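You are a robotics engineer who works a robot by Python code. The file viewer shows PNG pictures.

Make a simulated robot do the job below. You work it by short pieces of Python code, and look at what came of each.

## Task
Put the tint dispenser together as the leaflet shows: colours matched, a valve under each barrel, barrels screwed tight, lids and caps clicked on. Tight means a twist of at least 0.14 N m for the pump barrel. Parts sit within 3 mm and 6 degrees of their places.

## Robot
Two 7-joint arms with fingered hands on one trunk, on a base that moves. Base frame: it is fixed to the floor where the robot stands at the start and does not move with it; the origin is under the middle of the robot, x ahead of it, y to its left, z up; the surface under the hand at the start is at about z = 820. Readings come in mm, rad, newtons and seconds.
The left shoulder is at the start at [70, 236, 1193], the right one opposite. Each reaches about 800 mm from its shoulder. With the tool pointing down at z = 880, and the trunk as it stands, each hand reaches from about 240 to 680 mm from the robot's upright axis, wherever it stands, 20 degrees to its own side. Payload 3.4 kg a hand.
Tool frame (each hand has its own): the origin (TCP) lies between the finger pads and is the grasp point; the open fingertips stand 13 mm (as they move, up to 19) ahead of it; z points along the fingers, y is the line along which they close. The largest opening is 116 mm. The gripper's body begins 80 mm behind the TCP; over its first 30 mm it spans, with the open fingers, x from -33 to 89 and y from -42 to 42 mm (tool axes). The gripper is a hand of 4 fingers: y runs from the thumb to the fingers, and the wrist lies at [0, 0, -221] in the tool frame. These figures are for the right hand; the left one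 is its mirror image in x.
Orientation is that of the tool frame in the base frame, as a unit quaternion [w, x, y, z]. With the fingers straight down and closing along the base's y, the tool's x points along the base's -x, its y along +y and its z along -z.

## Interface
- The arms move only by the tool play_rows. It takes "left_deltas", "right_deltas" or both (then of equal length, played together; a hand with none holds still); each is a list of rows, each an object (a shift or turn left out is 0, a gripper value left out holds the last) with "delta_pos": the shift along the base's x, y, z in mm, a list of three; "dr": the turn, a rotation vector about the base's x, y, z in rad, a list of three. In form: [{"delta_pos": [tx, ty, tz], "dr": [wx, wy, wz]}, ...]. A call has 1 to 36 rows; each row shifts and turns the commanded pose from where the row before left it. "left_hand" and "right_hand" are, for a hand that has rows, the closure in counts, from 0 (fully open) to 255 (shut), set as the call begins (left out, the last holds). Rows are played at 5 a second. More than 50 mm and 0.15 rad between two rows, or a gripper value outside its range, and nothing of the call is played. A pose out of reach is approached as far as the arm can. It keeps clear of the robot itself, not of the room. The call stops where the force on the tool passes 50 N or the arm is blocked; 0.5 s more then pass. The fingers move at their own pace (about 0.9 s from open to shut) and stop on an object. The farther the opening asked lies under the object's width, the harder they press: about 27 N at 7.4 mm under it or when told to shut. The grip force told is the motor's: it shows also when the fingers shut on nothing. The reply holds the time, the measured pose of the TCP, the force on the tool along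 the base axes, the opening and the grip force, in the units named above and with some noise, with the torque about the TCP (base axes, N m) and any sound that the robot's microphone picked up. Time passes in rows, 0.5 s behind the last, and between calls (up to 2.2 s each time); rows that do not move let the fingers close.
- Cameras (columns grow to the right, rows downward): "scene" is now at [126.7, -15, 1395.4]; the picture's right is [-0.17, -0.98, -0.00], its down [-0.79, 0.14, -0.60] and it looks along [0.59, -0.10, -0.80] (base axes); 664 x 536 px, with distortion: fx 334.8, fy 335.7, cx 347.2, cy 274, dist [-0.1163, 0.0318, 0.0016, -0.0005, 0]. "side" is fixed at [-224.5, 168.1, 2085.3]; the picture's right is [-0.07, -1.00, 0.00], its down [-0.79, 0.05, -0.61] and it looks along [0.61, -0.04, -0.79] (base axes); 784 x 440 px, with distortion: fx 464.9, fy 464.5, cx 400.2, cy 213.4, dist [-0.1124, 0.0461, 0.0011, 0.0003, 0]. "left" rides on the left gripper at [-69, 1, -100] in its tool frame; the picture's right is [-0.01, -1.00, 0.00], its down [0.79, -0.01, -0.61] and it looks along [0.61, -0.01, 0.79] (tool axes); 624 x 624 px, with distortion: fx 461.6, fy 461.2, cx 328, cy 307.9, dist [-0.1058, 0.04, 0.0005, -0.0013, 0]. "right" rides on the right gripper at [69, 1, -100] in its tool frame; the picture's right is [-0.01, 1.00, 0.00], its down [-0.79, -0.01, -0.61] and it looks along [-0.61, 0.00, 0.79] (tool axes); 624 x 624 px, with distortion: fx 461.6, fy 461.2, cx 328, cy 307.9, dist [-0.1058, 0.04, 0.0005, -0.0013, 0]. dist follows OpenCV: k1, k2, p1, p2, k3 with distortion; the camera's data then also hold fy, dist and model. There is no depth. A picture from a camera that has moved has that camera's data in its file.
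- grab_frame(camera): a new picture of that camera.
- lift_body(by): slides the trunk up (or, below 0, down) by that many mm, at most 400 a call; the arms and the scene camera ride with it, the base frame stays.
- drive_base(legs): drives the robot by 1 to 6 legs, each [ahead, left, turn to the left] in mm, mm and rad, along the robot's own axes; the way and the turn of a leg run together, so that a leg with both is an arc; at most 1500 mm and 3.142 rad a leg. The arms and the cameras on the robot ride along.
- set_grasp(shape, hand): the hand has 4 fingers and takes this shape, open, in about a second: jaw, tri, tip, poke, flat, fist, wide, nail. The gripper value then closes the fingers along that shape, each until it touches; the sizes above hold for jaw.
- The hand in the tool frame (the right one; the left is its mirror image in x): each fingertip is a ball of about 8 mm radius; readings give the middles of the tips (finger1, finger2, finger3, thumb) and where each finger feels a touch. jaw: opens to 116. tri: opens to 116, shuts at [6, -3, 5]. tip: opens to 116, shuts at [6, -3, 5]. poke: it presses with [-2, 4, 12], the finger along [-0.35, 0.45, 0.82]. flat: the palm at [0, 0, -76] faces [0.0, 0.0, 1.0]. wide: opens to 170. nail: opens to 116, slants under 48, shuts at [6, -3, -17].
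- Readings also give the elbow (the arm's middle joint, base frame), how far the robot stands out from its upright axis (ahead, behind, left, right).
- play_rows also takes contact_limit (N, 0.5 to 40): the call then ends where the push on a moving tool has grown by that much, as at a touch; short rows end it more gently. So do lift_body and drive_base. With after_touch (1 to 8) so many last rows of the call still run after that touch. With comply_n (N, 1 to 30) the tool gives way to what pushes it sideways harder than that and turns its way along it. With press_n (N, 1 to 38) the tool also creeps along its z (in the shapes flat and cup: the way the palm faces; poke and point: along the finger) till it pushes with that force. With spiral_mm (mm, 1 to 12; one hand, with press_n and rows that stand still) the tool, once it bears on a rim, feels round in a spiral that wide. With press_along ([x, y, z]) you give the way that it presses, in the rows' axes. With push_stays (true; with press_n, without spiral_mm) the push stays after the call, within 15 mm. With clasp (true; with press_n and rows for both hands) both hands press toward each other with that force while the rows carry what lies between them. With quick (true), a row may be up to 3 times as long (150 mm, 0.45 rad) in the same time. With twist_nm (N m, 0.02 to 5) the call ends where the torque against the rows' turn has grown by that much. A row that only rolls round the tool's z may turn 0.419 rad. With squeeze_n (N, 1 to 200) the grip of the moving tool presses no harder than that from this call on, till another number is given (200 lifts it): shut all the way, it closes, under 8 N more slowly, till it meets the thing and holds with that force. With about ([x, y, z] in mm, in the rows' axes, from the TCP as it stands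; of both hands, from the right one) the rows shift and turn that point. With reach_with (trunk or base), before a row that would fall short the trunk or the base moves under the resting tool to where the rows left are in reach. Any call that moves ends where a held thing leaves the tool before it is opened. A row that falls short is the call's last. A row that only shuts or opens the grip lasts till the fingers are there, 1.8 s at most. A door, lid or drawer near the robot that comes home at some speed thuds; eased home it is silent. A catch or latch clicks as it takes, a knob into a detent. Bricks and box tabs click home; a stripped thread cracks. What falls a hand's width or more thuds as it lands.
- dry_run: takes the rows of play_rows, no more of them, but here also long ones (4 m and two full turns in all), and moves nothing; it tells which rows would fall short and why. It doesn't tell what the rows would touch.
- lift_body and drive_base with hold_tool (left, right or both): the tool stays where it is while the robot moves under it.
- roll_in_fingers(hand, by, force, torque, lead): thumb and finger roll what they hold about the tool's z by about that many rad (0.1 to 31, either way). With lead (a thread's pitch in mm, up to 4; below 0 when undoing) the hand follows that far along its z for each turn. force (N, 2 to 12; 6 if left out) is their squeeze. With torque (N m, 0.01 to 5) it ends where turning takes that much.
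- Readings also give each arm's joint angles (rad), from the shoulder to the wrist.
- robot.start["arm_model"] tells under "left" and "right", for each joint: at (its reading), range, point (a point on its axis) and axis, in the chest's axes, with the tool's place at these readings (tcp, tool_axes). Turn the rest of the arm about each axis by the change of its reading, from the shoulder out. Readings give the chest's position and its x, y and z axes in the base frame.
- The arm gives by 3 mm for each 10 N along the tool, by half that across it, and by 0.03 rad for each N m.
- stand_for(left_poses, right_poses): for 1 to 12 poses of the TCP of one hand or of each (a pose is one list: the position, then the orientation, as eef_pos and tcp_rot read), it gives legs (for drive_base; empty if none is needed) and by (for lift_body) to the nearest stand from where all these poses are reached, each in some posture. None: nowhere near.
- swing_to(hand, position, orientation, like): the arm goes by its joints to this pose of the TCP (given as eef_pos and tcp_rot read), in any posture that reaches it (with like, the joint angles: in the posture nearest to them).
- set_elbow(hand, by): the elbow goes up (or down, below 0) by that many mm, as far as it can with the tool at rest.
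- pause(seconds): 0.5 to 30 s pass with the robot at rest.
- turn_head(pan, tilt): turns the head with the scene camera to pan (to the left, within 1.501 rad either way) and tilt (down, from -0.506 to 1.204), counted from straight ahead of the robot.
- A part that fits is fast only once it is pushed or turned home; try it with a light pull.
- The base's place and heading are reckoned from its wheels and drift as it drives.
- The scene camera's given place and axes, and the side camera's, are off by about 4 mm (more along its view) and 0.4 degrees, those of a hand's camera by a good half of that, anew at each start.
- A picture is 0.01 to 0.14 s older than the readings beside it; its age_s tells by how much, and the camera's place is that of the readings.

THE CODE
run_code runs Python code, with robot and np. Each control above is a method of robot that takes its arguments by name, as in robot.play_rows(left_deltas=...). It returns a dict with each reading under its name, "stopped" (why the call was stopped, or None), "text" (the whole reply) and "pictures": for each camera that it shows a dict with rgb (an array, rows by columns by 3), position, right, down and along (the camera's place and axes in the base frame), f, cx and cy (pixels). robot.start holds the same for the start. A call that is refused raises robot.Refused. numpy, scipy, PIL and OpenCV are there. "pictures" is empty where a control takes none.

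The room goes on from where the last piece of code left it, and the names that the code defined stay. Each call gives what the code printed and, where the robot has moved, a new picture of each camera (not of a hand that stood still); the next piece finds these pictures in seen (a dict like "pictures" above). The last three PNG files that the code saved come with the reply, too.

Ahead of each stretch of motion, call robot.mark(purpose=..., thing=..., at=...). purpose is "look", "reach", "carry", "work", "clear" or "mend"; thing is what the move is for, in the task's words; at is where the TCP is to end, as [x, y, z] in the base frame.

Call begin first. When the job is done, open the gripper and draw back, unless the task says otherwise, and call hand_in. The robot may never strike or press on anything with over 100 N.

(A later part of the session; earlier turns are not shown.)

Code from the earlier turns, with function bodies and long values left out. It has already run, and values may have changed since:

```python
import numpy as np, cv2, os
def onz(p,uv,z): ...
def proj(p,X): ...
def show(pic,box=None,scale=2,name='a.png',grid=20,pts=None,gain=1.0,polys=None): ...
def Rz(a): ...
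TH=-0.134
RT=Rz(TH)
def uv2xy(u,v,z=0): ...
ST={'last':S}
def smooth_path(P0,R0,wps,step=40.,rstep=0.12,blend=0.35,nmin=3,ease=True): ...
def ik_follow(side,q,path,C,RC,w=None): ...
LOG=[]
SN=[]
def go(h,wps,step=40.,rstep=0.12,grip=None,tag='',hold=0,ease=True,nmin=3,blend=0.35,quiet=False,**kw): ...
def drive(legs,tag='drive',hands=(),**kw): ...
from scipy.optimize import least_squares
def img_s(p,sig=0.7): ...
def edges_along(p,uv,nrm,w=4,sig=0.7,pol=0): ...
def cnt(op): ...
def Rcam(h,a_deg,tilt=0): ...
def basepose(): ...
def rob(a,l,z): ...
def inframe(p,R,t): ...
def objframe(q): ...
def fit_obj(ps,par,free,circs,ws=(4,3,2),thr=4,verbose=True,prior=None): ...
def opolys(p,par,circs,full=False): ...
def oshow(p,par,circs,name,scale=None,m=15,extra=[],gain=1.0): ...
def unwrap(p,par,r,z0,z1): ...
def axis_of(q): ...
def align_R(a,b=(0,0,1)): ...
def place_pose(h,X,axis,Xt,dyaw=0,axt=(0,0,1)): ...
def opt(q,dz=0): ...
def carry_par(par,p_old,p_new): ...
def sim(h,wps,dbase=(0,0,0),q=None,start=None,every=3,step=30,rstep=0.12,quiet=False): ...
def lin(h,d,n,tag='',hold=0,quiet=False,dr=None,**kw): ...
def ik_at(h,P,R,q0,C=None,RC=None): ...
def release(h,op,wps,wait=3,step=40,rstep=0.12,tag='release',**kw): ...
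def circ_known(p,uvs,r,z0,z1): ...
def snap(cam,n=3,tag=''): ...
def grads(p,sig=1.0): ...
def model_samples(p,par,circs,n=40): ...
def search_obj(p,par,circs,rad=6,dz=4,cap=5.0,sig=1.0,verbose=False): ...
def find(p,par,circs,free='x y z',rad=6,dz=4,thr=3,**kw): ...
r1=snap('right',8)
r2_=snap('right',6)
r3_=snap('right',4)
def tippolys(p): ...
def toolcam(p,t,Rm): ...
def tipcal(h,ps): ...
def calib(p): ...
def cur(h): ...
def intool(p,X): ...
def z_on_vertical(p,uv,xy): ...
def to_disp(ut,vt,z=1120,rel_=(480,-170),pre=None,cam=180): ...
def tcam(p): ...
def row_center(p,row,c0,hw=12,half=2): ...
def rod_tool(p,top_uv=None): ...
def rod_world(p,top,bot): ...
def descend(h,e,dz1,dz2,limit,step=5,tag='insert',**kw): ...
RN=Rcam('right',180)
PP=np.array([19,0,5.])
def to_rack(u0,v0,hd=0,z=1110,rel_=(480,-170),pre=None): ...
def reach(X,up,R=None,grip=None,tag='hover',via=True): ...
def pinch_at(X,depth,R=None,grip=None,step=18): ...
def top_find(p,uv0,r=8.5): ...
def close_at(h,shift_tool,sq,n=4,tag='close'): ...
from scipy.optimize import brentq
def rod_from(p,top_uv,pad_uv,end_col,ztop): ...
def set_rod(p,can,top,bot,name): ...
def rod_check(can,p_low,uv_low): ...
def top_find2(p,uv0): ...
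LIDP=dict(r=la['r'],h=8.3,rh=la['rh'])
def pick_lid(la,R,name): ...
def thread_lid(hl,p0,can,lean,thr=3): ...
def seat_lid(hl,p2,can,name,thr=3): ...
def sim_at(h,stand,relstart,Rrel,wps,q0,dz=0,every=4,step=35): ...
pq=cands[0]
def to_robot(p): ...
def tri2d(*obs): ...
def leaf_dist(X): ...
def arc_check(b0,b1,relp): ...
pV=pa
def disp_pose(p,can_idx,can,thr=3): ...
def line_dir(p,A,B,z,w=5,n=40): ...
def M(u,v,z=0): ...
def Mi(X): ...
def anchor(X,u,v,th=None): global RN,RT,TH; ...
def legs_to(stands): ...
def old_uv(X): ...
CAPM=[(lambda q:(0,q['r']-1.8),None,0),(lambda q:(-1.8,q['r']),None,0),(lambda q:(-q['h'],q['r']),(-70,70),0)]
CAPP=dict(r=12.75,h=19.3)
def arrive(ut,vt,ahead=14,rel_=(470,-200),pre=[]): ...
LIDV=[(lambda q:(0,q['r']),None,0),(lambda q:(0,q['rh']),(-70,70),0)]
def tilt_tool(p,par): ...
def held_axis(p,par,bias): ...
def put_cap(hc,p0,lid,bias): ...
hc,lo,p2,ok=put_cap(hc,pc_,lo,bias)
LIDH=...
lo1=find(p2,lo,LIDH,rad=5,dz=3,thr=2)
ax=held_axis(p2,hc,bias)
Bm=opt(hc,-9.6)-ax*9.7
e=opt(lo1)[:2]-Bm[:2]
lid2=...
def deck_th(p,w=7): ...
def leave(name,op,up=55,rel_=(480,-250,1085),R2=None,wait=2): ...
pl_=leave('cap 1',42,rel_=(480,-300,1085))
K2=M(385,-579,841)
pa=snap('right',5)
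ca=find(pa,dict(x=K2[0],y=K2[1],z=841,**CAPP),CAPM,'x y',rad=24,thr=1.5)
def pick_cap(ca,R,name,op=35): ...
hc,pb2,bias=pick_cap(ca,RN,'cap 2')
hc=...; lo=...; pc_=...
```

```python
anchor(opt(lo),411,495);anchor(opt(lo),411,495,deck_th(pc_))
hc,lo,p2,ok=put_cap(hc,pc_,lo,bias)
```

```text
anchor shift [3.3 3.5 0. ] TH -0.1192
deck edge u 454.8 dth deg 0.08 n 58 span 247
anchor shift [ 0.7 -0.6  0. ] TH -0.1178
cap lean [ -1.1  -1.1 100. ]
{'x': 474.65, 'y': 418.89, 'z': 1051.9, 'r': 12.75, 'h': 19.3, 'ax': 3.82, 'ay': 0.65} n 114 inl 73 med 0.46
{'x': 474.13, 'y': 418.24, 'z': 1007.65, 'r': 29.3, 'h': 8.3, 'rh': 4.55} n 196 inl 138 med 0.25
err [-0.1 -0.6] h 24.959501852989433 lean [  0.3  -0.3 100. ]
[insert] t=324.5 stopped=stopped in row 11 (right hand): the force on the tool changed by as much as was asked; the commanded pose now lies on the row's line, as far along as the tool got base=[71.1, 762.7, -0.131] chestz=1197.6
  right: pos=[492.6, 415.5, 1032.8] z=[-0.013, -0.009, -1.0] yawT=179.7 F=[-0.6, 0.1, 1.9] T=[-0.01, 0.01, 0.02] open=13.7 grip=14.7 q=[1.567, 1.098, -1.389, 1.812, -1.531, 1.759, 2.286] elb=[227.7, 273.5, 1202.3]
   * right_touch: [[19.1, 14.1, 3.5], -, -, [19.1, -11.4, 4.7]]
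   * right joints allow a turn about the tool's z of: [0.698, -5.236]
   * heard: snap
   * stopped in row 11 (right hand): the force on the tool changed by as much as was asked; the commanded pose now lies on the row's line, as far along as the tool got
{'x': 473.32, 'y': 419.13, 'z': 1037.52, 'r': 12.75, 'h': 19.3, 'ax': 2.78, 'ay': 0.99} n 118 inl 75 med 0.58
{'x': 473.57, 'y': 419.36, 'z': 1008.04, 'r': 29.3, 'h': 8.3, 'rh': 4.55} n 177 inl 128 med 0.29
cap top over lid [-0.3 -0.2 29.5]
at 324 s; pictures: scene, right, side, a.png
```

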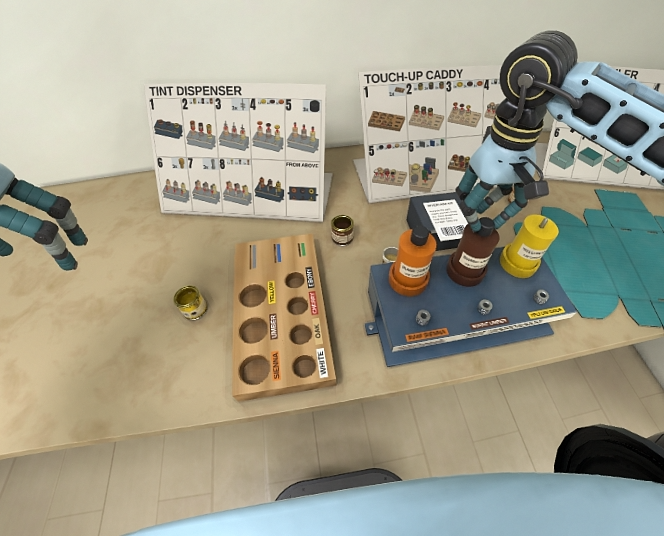

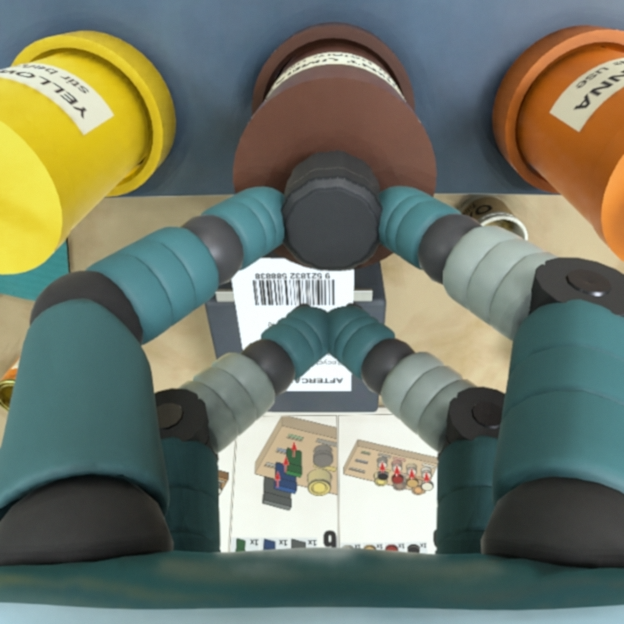

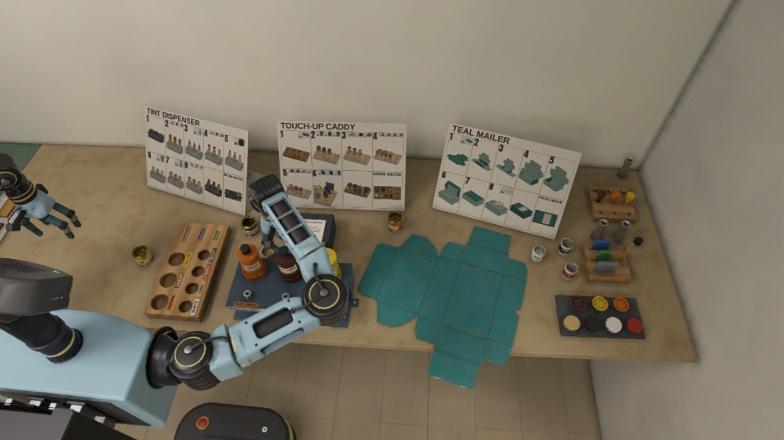

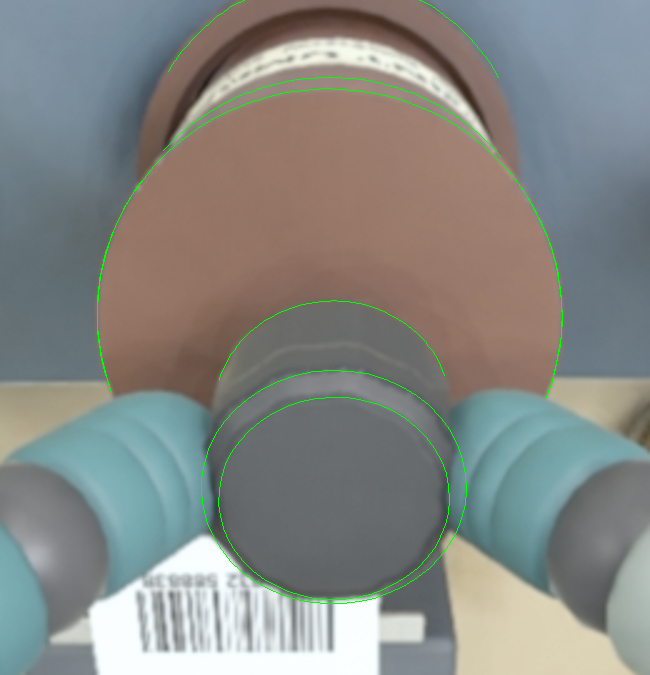

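```python
anchor(opt(lo),411,495)
def sim_at(h,stand,relstart,Rrel,wps,q0,dz=0,every=4,step=35):
    u,v,hd=stand;B=M(u,v,0);RB=Rz(TH+hd);C=B+RB@[2.5,-2,0]+[0,0,ST['last']['chest position'][2]+dz]
    P0=B+RB@np.array(relstart,float);R0=RB@RT.T@Rrel
    q=ik_follow(h,q0,[(P0,R0)]*8,C,RB)[-1][0]
    path=smooth_path(P0,R0,wps,step);o=ik_follow(h,q,path,C,RB)
    for i in list(range(0,len(o)-1,every))+[len(o)-1]:
        qq,pts,e=o[i];print(Mi(path[i][0]),np.round(qq,2).tolist(),'elbow',Mi(pts[3]),round(e,1))
    return o
K3=M(646,-599,841);R3=Rcam('right',112)
o=sim_at('right',(130,-130,0),(500,-340,1085),Rcam('right',150),[(K3-R3@PP+uv2xy(0,35,140),R3),(K3-R3@PP+[0,0,60],R3),(K3-R3@PP-[0,0,7],R3)],ST['last']['right_joint angles'])
```

```text
anchor shift [-0.8  0.7  0. ] TH -0.1178
[ 631.4 -476.7 1079.1] [1.65, 1.05, -1.37, 1.53, -1.54, 1.85, 2.62] elbow [ 360.4 -588.7 1217.3] 0.0
[ 646.6 -550.3 1013.8] [1.54, 1.11, -1.42, 1.36, -1.61, 1.69, 2.82] elbow [ 347.7 -598.1 1198.9] 0.0
[ 653.1 -613.1  907.8] [1.36, 1.08, -1.48, 1.11, -1.62, 1.44, 2.79] elbow [ 351.5 -593.8 1168.9] 0.0
[ 653.1 -616.6  839. ] [1.24, 1.0, -1.5, 0.98, -1.6, 1.29, 2.74] elbow [ 362.2 -581.6 1144.3] 0.0
at 324 s; pictures: none, as the robot has not moved
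```

```python
pl_=leave('cap 2',38,rel_=(500,-340,1085),R2=Rcam('right',150))
robot.mark(purpose='reach',thing='cap 3',at=[float(x) for x in K3-R3@PP])
drive(legs_to([(130,-125,0)]))
go('right',[(K3-R3@PP+uv2xy(0,45,160),R3),(K3-R3@PP+uv2xy(0,18,95),R3)],step=35,tag='hover')
pa=snap('right',5)
ca=find(pa,dict(x=K3[0],y=K3[1],z=841,**CAPP),CAPM,'x y',rad=24,thr=1.5);print(Mi(opt(ca)))
oshow(pa,ca,CAPM,'a.png',gain=2,scale=3,m=20)
```

```text
[release] t=327.9 stopped=None base=[71.1, 762.7, -0.131] chestz=1197.6
  right: pos=[523.3, 360.0, 1084.6] z=[0.0, 0.0, -1.0] yawT=149.8 F=[-0.8, 0.3, -0.8] T=[0.0, 0.02, -0.02] open=39.1 grip=0.1 q=[1.649, 1.045, -1.34, 1.536, -1.543, 1.871, 2.588] elb=[239.3, 280.0, 1218.2]
   * right joints allow a turn about the tool's z of: [0.349, -5.585]
[drive] t=333.1 stopped=None base=[125.0, -173.8, -0.11] chestz=1196.9
[hover] t=335.6 stopped=None base=[125.0, -173.8, -0.11] chestz=1198.2
  right: pos=[585.7, -697.4, 941.1] z=[0.0, -0.003, -1.0] yawT=112.0 F=[-0.1, 1.1, -0.2] T=[-0.01, -0.03, 0.02] open=39.1 grip=0.0 q=[1.384, 1.136, -1.41, 1.26, -1.646, 1.534, 2.882] elb=[278.2, -666.5, 1178.5]
   * right joints allow a turn about the tool's z of: [0.0, -5.76]
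{'x': 575.23, 'y': -706.17, 'z': 841.0, 'r': 12.75, 'h': 19.3} n 120 inl 93 med 0.3
[ 644.2 -610.8  841. ]
at 336 s; pictures: scene, right, left, side, a.png
```

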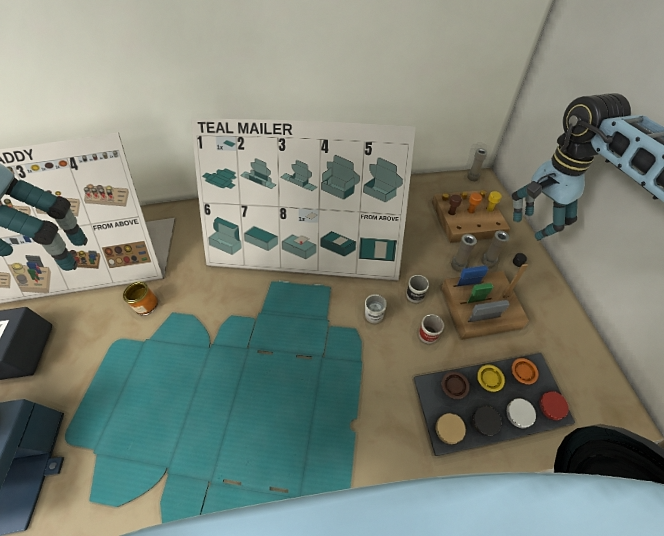

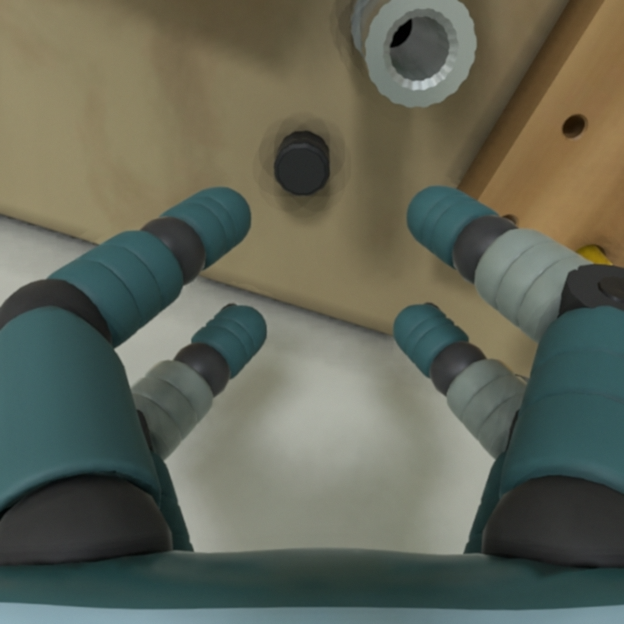

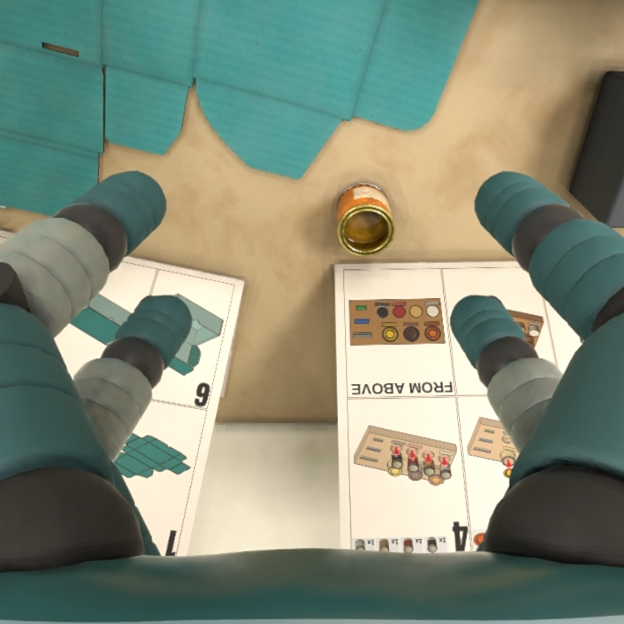

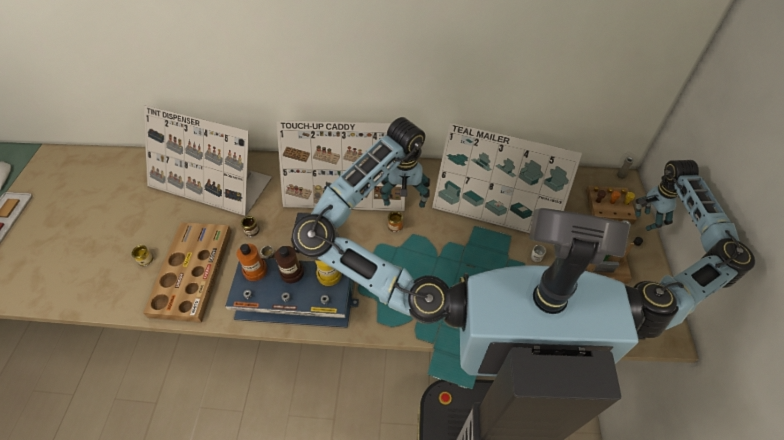

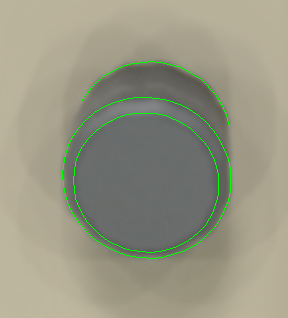

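```python
BT=[(lambda q:(0,q['ro']),None,0),(lambda q:(0,q['rc']),None,0)]
X=onz(pa,(420,49),905);b2=fit_obj(pa,dict(x=X[0],y=X[1],z=905,ro=15.5,rc=10),'x y ro rc',BT,ws=(6,4,2))
X=onz(r1,(246.7,76.5),905);b2r=fit_obj(r1,dict(x=X[0],y=X[1],z=905,ro=15.5,rc=10),'x y ro',BT[:1],ws=(4,3,2))
z=brentq(lambda z:b2['ro']*(pa['position'][2]-z)/(pa['position'][2]-905)-b2r['ro']*(r1['position'][2]-z)/(r1['position'][2]-905),870,940);print('barrel top z',z)
b2=fit_obj(pa,dict(b2,z=z),'x y ro rc',BT,ws=(6,4,2));print(Mi(opt(b2)))
tg=opt(ca)-[0,0,7.5]-R3@PP
print('wall',Mi(onz(pa,(0,214),821)),Mi(onz(pa,(390,335),821)),'tcp',Mi(tg))
print('barrel in tool',(opt(b2)-tg)@R3,'rack edge',[(onz(pa,uv,851)-tg)@R3 for uv in [(480,197),(600,3)]])
pBar=pa
```

```text
{'x': 595.82, 'y': -639.68, 'z': 905.0, 'ro': 14.95, 'rc': 10.1} n 81 inl 75 med 0.36
{'x': 586.36, 'y': -621.73, 'z': 905.0, 'ro': 14.94, 'rc': 10.0} n 48 inl 48 med 0.17
barrel top z 905.0066651800962
{'x': 595.82, 'y': -639.68, 'z': 905.01, 'ro': 14.94, 'rc': 10.1} n 81 inl 75 med 0.37
[ 656.9 -542.3  905. ]
wall [ 499.7 -699.2  821. ] [ 734.6 -699.2  821. ] tcp [ 651.3 -628.4  838.5]
barrel in tool [ 77.7  37.4 -66.5] rack edge [array([ 11. ,  80.1, -12.5]), array([ 87.5, 111. , -12.5])]
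at 336 s; pictures: none, as the robot has not moved
```

```python
ST['thing']='cap 3'
go('right',[(tg+[0,0,45],R3)],step=25,tag='nearer',quiet=True)
pa2=snap('right',3);ca=find(pa2,ca,CAPM,'x y',rad=5,thr=1.5)
hc,pb2,bias=pick_cap(ca,R3,'cap 3',op=39)
if hc is not None and ST['last'].get('right_touch'):
    robot.mark(purpose='carry',thing='cap 3',at=[float(x) for x in M(430,385,1030)])
    P,R=cur('right')
    go('right',[(P+[0,0,100],R),(P+uv2xy(-10,60,190),Rcam('right',135)),(rob(490,-300,1085),RN)],step=45,rstep=0.14,tag='lift',quiet=True)
    pc_=arrive(411,385,rel_=(490,-300))
    hc=find(pc_,carry_par(hc,pb2,pc_),CAPM,'x y z ax ay',rad=3,dz=2,thr=1.5);print('cap in tool',intool(pc_,opt(hc)))
    X0=M(411,385,1008.5)
    lo=find(pc_,dict(x=X0[0],y=X0[1],z=1008.5,**LIDP),LIDV,rad=24,dz=2,thr=2)
    show(pc_,(200,0,460,300),2.5,'a.png',grid=0,polys=opolys(pc_,hc,CAPM)+opolys(pc_,lo,LIDV),pts=proj(pc_,opt(lo)+[0,0,19.5]),gain=1.2)
```

```text
{'x': 574.98, 'y': -706.13, 'z': 841.0, 'r': 12.75, 'h': 19.3} n 116 inl 92 med 0.36
[down] t=338.8 stopped=None base=[125.0, -173.8, -0.11] chestz=1198.2
  right: pos=[579.3, -725.6, 838.7] z=[-0.003, -0.0, -1.0] yawT=112.0 F=[0.0, 0.5, 1.2] T=[0.03, 0.02, 0.03] open=39.5 grip=0.1 q=[1.196, 1.051, -1.442, 1.037, -1.632, 1.307, 2.747] elb=[289.6, -658.7, 1141.9]
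   * right joints allow a turn about the tool's z of: [0.175, -5.76]
{'x': 574.59, 'y': -706.13, 'z': 840.91, 'r': 12.75, 'h': 19.3} n 114 inl 80 med 0.47
cap in tool [19.5 -0.2 -2. ]
bias [-2.2 -2.7  0.1]
[close] t=341.1 stopped=None base=[125.0, -173.8, -0.11] chestz=1198.2
  right: pos=[579.3, -725.6, 838.6] z=[-0.001, -0.002, -1.0] yawT=112.0 F=[0.1, -0.8, -0.1] T=[-0.03, -0.05, -0.02] open=13.3 grip=14.5 q=[1.196, 1.051, -1.442, 1.037, -1.632, 1.306, 2.747] elb=[289.6, -658.7, 1141.9]
   * left_mean force: [0.04, 0.01, 0.15]
   * right_mean force: [0.01, 0.11, 0.15]
   * right_touch: [[18.3, 14.3, 4.8], -, -, [18.6, -11.6, 4.2]]
   * right joints allow a turn about the tool's z of: [0.175, -5.76]
cap in tool [19.5  1.2 -2.2]
[drive] t=348.7 stopped=None base=[35.6, 666.3, -0.112] chestz=1199.2
  right: pos=[491.7, 320.6, 1085.2] z=[0.006, 0.002, -1.0] yawT=179.9 F=[0.4, -0.7, -0.2] T=[-0.05, -0.02, 0.01] open=13.4 grip=6.8 q=[1.625, 0.995, -1.314, 1.639, -1.52, 1.862, 2.236] elb=[227.8, 193.8, 1215.6]
   * right_touch: [[19.6, 14.4, 5.2], -, -, [20.2, -11.4, 4.3]]
{'x': 471.59, 'y': 324.89, 'z': 1087.43, 'r': 12.75, 'h': 19.3, 'ax': 0.24, 'ay': 0.09} n 111 inl 74 med 0.51
cap in tool [20.3  1.2 -2.6]
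{'x': 453.93, 'y': 305.5, 'z': 1008.15, 'r': 29.3, 'h': 8.3, 'rh': 4.55} n 84 inl 82 med 0.16
at 349 s; pictures: scene, right, left, side, a.png
```

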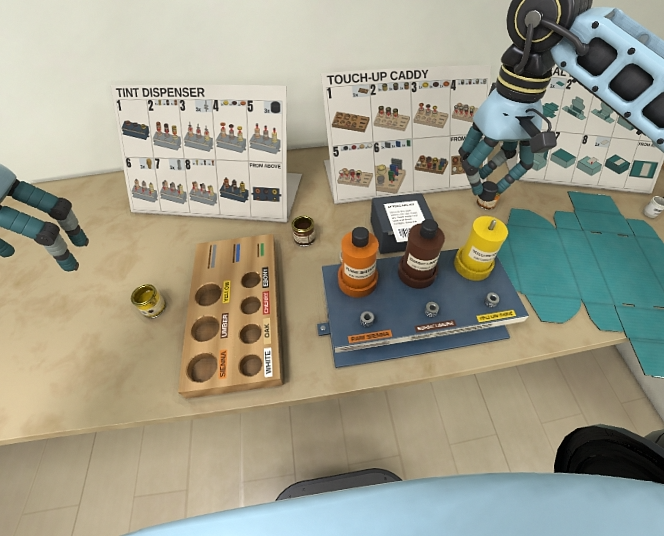

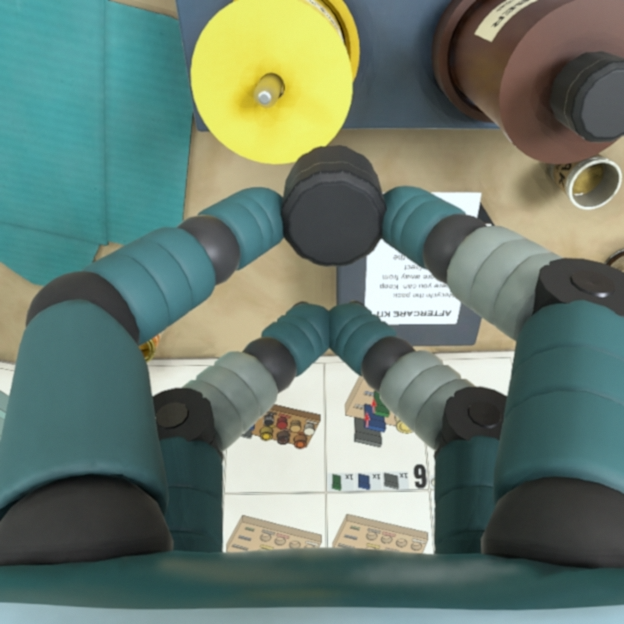

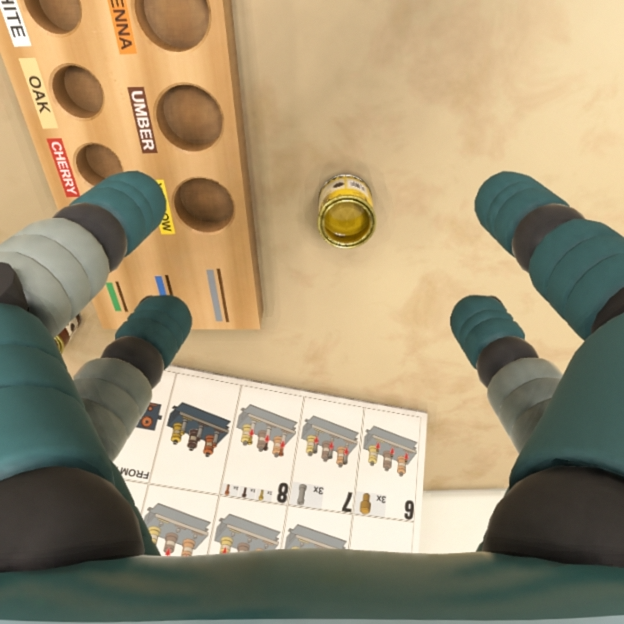

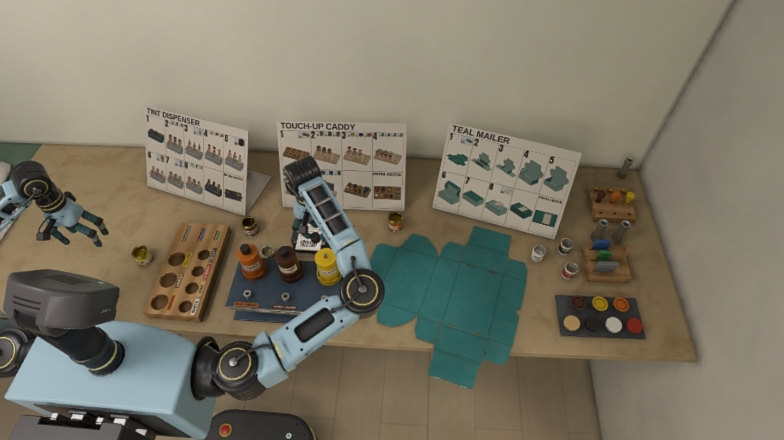

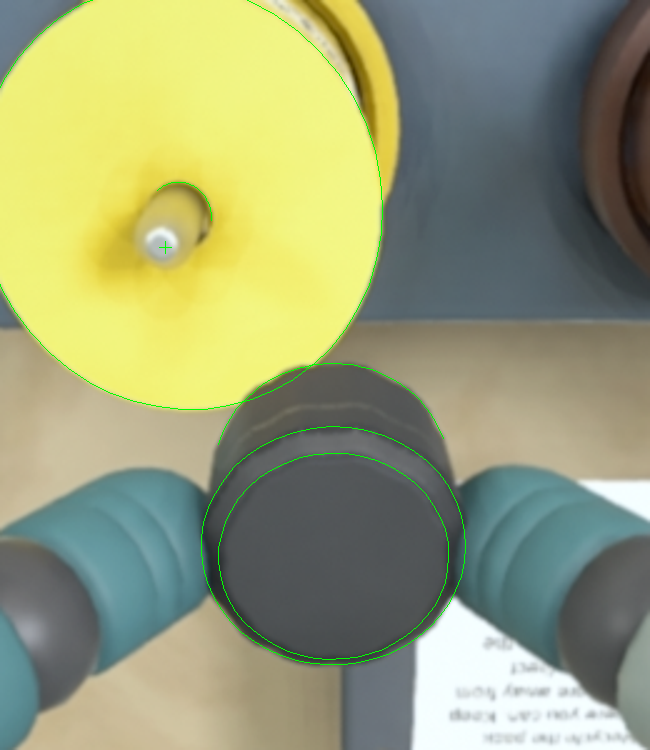

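```python
anchor(opt(lo),411,385);anchor(opt(lo),411,385,deck_th(pc_))
hc,lo,p2,ok=put_cap(hc,pc_,lo,np.array([-3,-0.8,0]))
pport=[p for p in SN if p['cam']=='right' and abs(p['read']['t']-195.1)<0.3][0]
show(pport,(485,110,565,195),8,'b.png',grid=10)
show(r3_,(300,315,355,360),10,'c.png',grid=10,gain=1.4)
```

```text
anchor shift [-6.1 -5.4  0. ] TH -0.1178
deck edge u 454.4 dth deg 0.32 n 28 span 85
anchor shift [0. 0. 0.] TH -0.1178
cap lean [ -2.6   1.2 100. ]
{'x': 454.64, 'y': 301.83, 'z': 1052.08, 'r': 12.75, 'h': 19.3, 'ax': 3.54, 'ay': -1.51} n 115 inl 78 med 0.52
{'x': 454.61, 'y': 305.23, 'z': 1009.73, 'r': 29.3, 'h': 8.3, 'rh': 4.55} n 191 inl 130 med 0.39
err [0.4 3.2] h 23.055552561441004 lean [  0.7  -0.4 100. ]
at 351 s; pictures: scene, right, left, side, a.png, b.png, c.png
```

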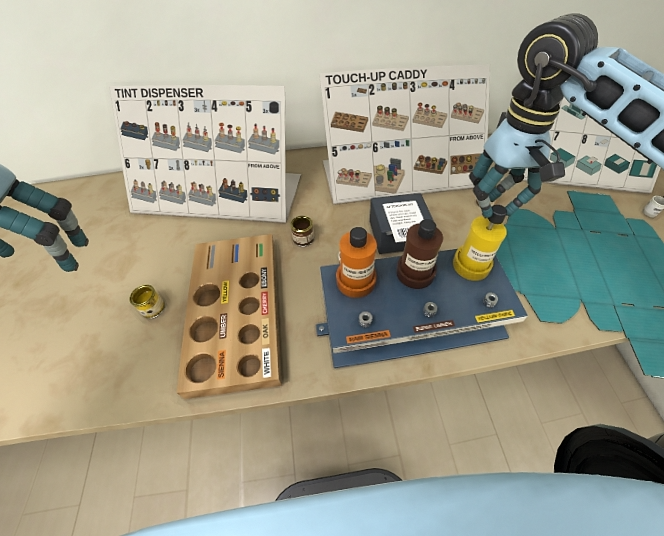

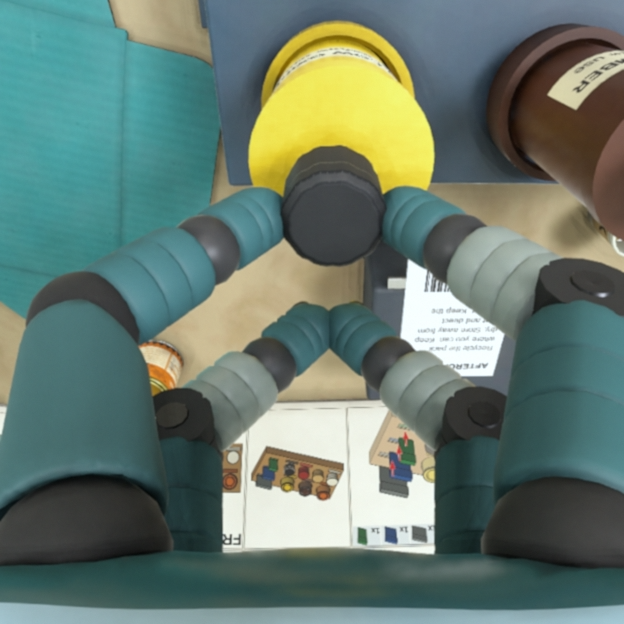

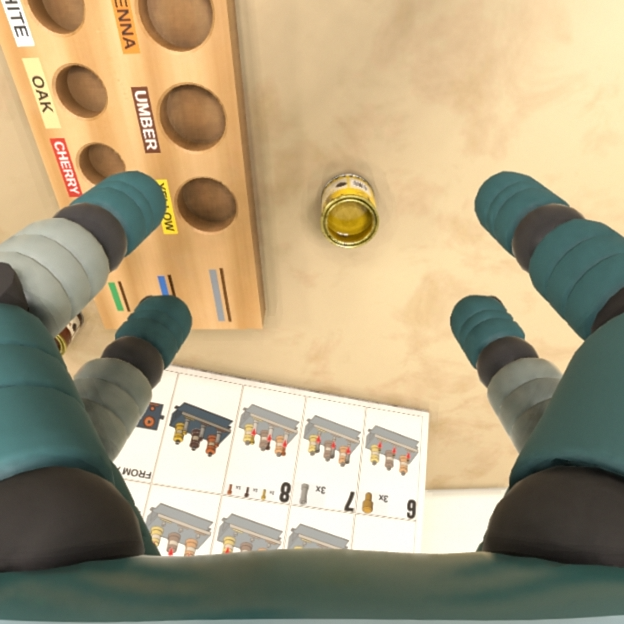

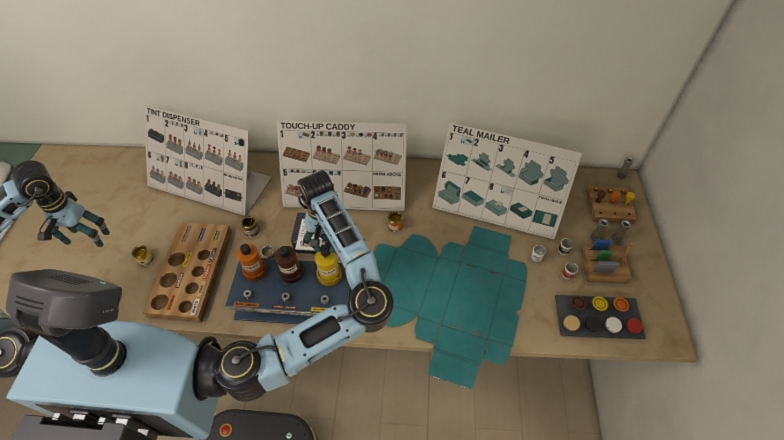

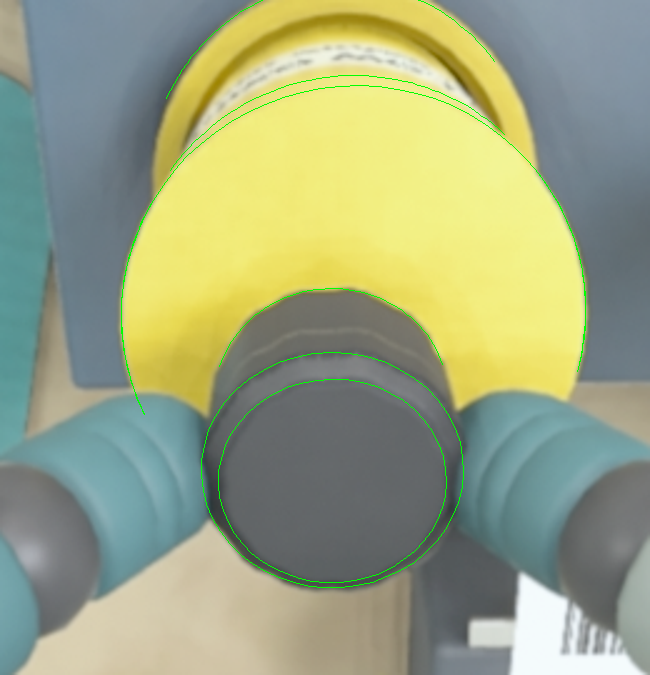

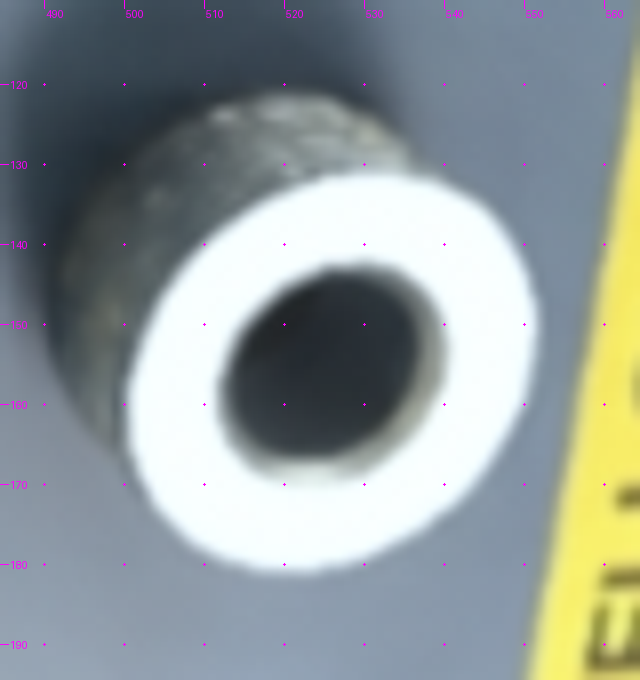

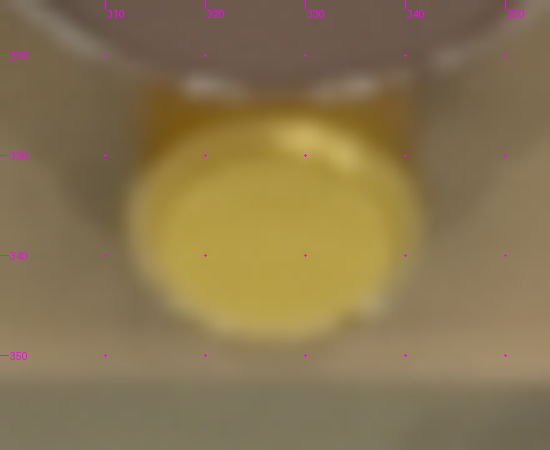

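```python
bias=np.array([-3,-0.8,0]);ax=held_axis(p2,hc,bias);Bm=opt(hc,-9.6)-ax*9.7;e=opt(lo)[:2]-Bm[:2]+[-0.3,0]
lin('right',[e[0],e[1],-1],2,'shift',quiet=True)
p3=snap('right',3);hc=fit_obj(p3,carry_par(hc,p2,p3),'x y z ax ay',CAPM,ws=(3,2,1.5),thr=1.5,verbose=False);lo=find(p3,lo,LIDH,rad=3,dz=2,thr=2)
ax=held_axis(p3,hc,bias);Bm=opt(hc,-9.6)-ax*9.7;e=opt(lo)[:2]-Bm[:2];print(e,Bm[2]-lo['z'])
if np.linalg.norm(e)<1.8:
    descend('right',e,1,Bm[2]-lo['z']-1,4,step=2.5)
    p4=snap('right',3);hc=fit_obj(p4,carry_par(hc,p3,p4),'x y z ax ay',CAPM,ws=(3,2,1.5),thr=1.5,verbose=False);lo=find(p4,lo,LIDH,rad=3,dz=2,thr=2);print('cap over lid',opt(hc)-opt(lo))
# sizes of port and valve
PORT=[(lambda q:(0,q['ro']),None,0),(lambda q:(0,q['rc']),None,0),(lambda q:(-q['h'],q['ro']),(-50,50),0)]
X=onz(pport,(526.3,156),926);pt=fit_obj(pport,dict(x=X[0],y=X[1],z=926,ro=10,rc=5.5,h=14),'x y ro rc h',PORT,ws=(4,3,2));print(old_uv(opt(pt)-[464.23,301.23,0]))
X=onz(pq,(486,77),926);pt2=fit_obj(pq,dict(pt,x=X[0],y=X[1]),'x y ro rc',PORT[:2],ws=(4,3,2));print(old_uv(opt(pt2)-[465.0,302.28,0]))
VAL=[(lambda q:(-1,q['r']),(70,290),0),(lambda q:(-q['h'],q['r']),(-60,60),0)]
for p,uv in [(pV,(260,56.5)),(pV,(182,58.5)),(pV,(105,61.5))]:
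    X=onz(p,uv,860);v_=fit_obj(p,dict(x=X[0],y=X[1],z=860,r=7,h=8),'x y r',[(lambda q:(-1,q['r']),None,0)],ws=(3,2));print(old_uv(opt(v_)))
X=onz(r3_,(327,337.5),860);v_=fit_obj(r3_,dict(x=X[0],y=X[1],z=860,r=7,h=8),'x y r',VAL[:1],ws=(3,2));print(old_uv(opt(v_)))
X=onz(r2_,(318,291),860);v_=fit_obj(r2_,dict(x=X[0],y=X[1],z=860,r=7,h=8),'x y r h',VAL,ws=(3,2));print(old_uv(opt(v_)))
```

```text
{'x': 454.45, 'y': 305.36, 'z': 1008.93, 'r': 29.3, 'h': 8.3, 'rh': 4.55} n 190 inl 144 med 0.15
[ 0.4 -0.2] 21.86654525743836
[insert] t=354.2 stopped=stopped in row 11 (right hand): the force on the tool changed by as much as was asked; the commanded pose now lies on the row's line, as far along as the tool got base=[35.7, 665.8, -0.112] chestz=1199.1
  right: pos=[474.2, 300.4, 1032.1] z=[-0.023, 0.009, -1.0] yawT=179.9 F=[0.3, -0.8, 1.9] T=[-0.04, 0.03, -0.02] open=12.8 grip=11.6 q=[1.52, 1.094, -1.34, 1.721, -1.546, 1.77, 2.208] elb=[200.7, 181.4, 1197.2]
   * right_touch: [[18.6, 14.2, 3.7], -, -, [19.0, -11.8, 4.0]]
   * right joints allow a turn about the tool's z of: [0.698, -5.061]
   * heard: snap
   * stopped in row 11 (right hand): the force on the tool changed by as much as was asked; the commanded pose now lies on the row's line, as far along as the tool got
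{'x': 454.11, 'y': 303.66, 'z': 1008.92, 'r': 29.3, 'h': 8.3, 'rh': 4.55} n 173 inl 127 med 0.14
cap over lid [-0.5  0.1 27.7]
{'x': 382.17, 'y': 313.45, 'z': 926.0, 'ro': 10.65, 'rc': 5.8, 'h': 13.04} n 131 inl 126 med 0.1
[-83.    1.1 926. ]
{'x': 382.38, 'y': 313.74, 'z': 926.0, 'ro': 10.64, 'rc': 5.66, 'h': 13.04} n 95 inl 86 med 0.09
[-83.4   0.3 926. ]
{'x': 792.05, 'y': -613.63, 'z': 860.0, 'r': 7.12, 'h': 8.0} n 48 inl 44 med 0.12
[ 866.9 -502.3  860. ]
{'x': 785.68, 'y': -663.08, 'z': 860.0, 'r': 6.98, 'h': 8.0} n 48 inl 48 med 0.14
[ 867.2 -552.2  860. ]
{'x': 779.0, 'y': -712.96, 'z': 860.0, 'r': 7.16, 'h': 8.0} n 48 inl 44 med 0.11
[ 867.3 -602.5  860. ]
{'x': 777.16, 'y': -600.54, 'z': 860.0, 'r': 7.24, 'h': 8.0} n 47 inl 42 med 0.26
[ 850.4 -491.3  860. ]
{'x': 776.6, 'y': -600.32, 'z': 860.0, 'r': 7.16, 'h': 13.19} n 83 inl 57 med 0.36
[ 849.8 -491.2  860. ]
at 354 s; pictures: scene, right, side
```

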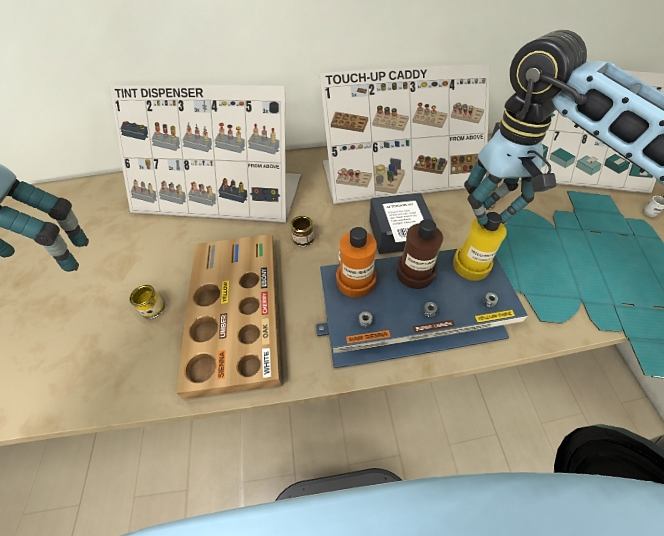

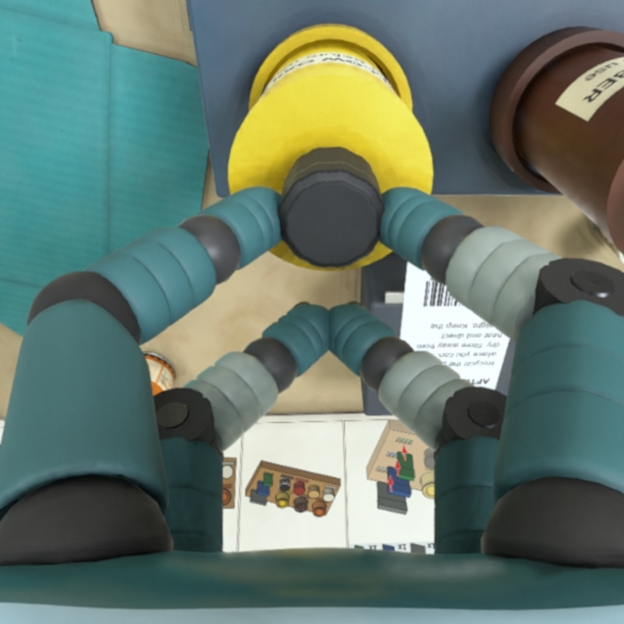

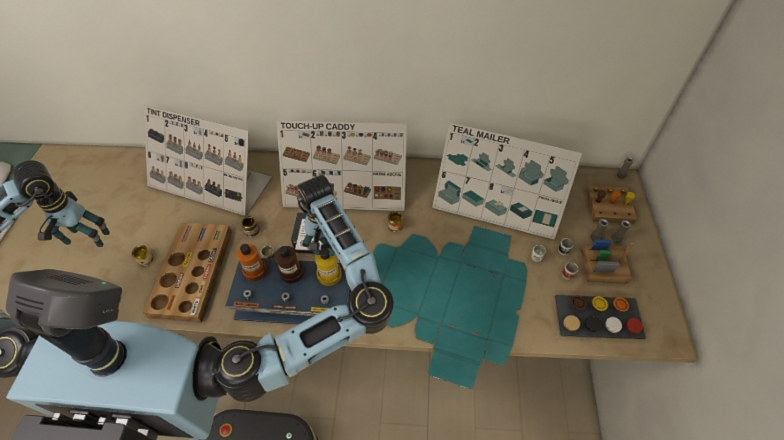

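```python
import inspect
for tag,r in LOG[-22:]:
    print(tag,r.get('t'),r.get('right_opening'),r.get('robot x, y, heading'),r.get('right_eef_pos'),r.get('stands out'))
print(Mi(np.r_[basepose()[:2],0]))
```

```text
over rod 294.5 14.6 [71.8, 784.9, -0.108] [504.5, 521.6, 1049.0] [507.0, 263.0, 548.0, 510.0]
insert 297.3 14.9 [71.8, 784.9, -0.108] [502.3, 523.5, 1030.3] [506.0, 263.0, 548.0, 511.0]
release 300.3 43.5 [71.8, 784.9, -0.108] [516.4, 434.8, 1085.1] [529.0, 263.0, 548.0, 527.0]
drive 305.2 43.5 [-59.3, -75.0, -0.121] [380.6, -430.6, 1086.5] [529.0, 263.0, 549.0, 526.0]
hover 308.5 43.5 [-59.3, -74.9, -0.121] [336.9, -645.1, 900.4] [498.0, 263.0, 547.0, 582.0]
down 310.3 35.1 [-59.3, -74.9, -0.121] [327.9, -646.0, 839.0] [489.0, 263.0, 548.0, 580.0]
close 312.4 13.6 [-59.3, -74.9, -0.121] [327.7, -646.0, 838.9] [489.0, 263.0, 547.0, 576.0]
lift 315.6 13.7 [-59.3, -74.9, -0.121] [381.0, -429.8, 1084.0] [530.0, 263.0, 548.0, 526.0]
drive 320.4 13.6 [71.1, 762.7, -0.131] [509.0, 405.3, 1083.7] [530.0, 263.0, 547.0, 527.0]
over rod 321.9 13.6 [71.1, 762.6, -0.131] [493.3, 414.9, 1047.1] [517.0, 263.0, 548.0, 533.0]
insert 324.5 13.7 [71.1, 762.7, -0.131] [492.6, 415.5, 1032.8] [517.0, 263.0, 548.0, 535.0]
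release 327.9 39.1 [71.1, 762.7, -0.131] [523.3, 360.0, 1084.6] [557.0, 263.0, 548.0, 525.0]
drive 333.1 39.1 [125.0, -173.8, -0.11] [583.0, -574.2, 1084.8] [557.0, 263.0, 549.0, 524.0]
hover 335.6 39.1 [125.0, -173.8, -0.11] [585.7, -697.4, 941.1] [585.0, 263.0, 548.0, 536.0]
nearer 337.3 39.1 [125.0, -173.8, -0.11] [579.2, -724.3, 883.3] [583.0, 263.0, 548.0, 546.0]
down 338.8 39.5 [125.0, -173.8, -0.11] [579.3, -725.6, 838.7] [583.0, 263.0, 548.0, 544.0]
close 341.1 13.3 [125.0, -173.8, -0.11] [579.3, -725.6, 838.6] [569.0, 263.0, 548.0, 540.0]
lift 344.3 13.4 [125.0, -173.8, -0.11] [580.2, -524.6, 1084.6] [542.0, 263.0, 549.0, 519.0]
drive 348.7 13.4 [35.6, 666.3, -0.112] [491.7, 320.6, 1085.2] [542.0, 263.0, 551.0, 517.0]
over rod 350.5 13.4 [35.7, 665.8, -0.112] [474.5, 298.5, 1049.4] [532.0, 263.0, 548.0, 534.0]
shift 351.5 13.4 [35.7, 665.8, -0.112] [473.7, 301.9, 1047.7] [532.0, 263.0, 548.0, 534.0]
insert 354.2 12.8 [35.7, 665.8, -0.112] [474.2, 300.4, 1032.1] [533.0, 263.0, 548.0, 534.0]
[-46.7 693.7   0. ]
at 354 s; pictures: none, as the robot has not moved
```

```python
for n in ['r1','r2_','r3_','pV','pBar','pport','rA']:
    p=globals()[n];print(n,p['id'],p['cam'],p['read']['t'],p['read']['robot x, y, heading'],p['position'],p['rgb'].shape)
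show(pV,None,1.5,'a.png',grid=0);show(pBar,None,1.5,'b.png',grid=0);show(pport,None,1.5,'c.png',grid=0)
for tag,r in LOG:
    if tag.startswith('drive'): print(tag,r.get('t'),r.get('robot x, y, heading'),r.get('stands out'),r.get('stopped'))
```

```text
r1 49 right 92.4 [137.5, -181.3, -0.131] [ 539.6 -566.6 1200.9] (624, 624, 3)
r2_ 50 right 94.2 [134.7, -176.9, -0.134] [ 611.8 -569.8 1093.5] (624, 624, 3)
r3_ 51 right 96.9 [134.7, -176.9, -0.134] [ 624.1 -578.5 1033.3] (624, 624, 3)
pV 89 right 240.9 [213.5, -297.2, 0.216] [ 755.  -564.  1178.3] (624, 624, 3)
pBar 113 right 335.6 [125.0, -173.8, -0.11] [ 567.3 -628.2 1042.1] (624, 624, 3)
pport 78 right 195.1 [132.1, 512.8, -0.128] [ 448.7  231.8 1110.2] (624, 624, 3)
rA 4 right 1.6 [90.7, -1.5, -0.0] [ 333.5 -388.8 1304.3] (624, 624, 3)
drive 1.6 [90.7, -1.5, -0.0] [575.0, 263.0, 310.0, 567.0] None
drive 22.8 [143.9, 628.0, -0.14] [447.0, 263.0, 557.0, 466.0] None
drive 29.2 [159.0, 707.2, -0.144] [447.0, 263.0, 557.0, 492.0] None
drive 54.7 [116.9, 456.5, -0.131] [568.0, 263.0, 391.0, 506.0] None
drive 92.4 [137.5, -181.3, -0.131] [568.0, 263.0, 545.0, 508.0] None
drive 107.7 [47.7, 777.6, -0.13] [526.0, 263.0, 550.0, 460.0] None
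drive 122.6 [167.3, -205.1, -0.133] [529.0, 263.0, 548.0, 462.0] None
drive 137.6 [33.4, 649.6, -0.126] [530.0, 263.0, 547.0, 462.0] None
drive 152.2 [165.5, -221.2, -0.139] [534.0, 263.0, 548.0, 460.0] None
drive 168.1 [19.2, 531.8, -0.137] [527.0, 263.0, 549.0, 463.0] None
drive 178.8 [132.1, 512.8, -0.128] [541.0, 263.0, 548.0, 457.0] None
drive 206.6 [-101.4, -22.8, -0.136] [478.0, 263.0, 547.0, 518.0] None
drive 219.1 [78.3, 777.0, -0.133] [521.0, 263.0, 547.0, 488.0] None
drive 240.9 [213.5, -297.2, 0.216] [588.0, 263.0, 548.0, 509.0] None
drive 256.2 [29.6, 894.0, -0.132] [578.0, 263.0, 548.0, 512.0] None
drive 274.9 [4.6, -74.6, -0.123] [534.0, 263.0, 549.0, 509.0] None
drive 293.0 [71.9, 785.3, -0.108] [521.0, 263.0, 550.0, 488.0] None
drive 305.2 [-59.3, -75.0, -0.121] [529.0, 263.0, 549.0, 526.0] None
drive 320.4 [71.1, 762.7, -0.131] [530.0, 263.0, 547.0, 527.0] None
drive 333.1 [125.0, -173.8, -0.11] [557.0, 263.0, 549.0, 524.0] None
drive 348.7 [35.6, 666.3, -0.112] [542.0, 263.0, 551.0, 517.0] None
at 354 s; pictures: a.png, b.png, c.png
```

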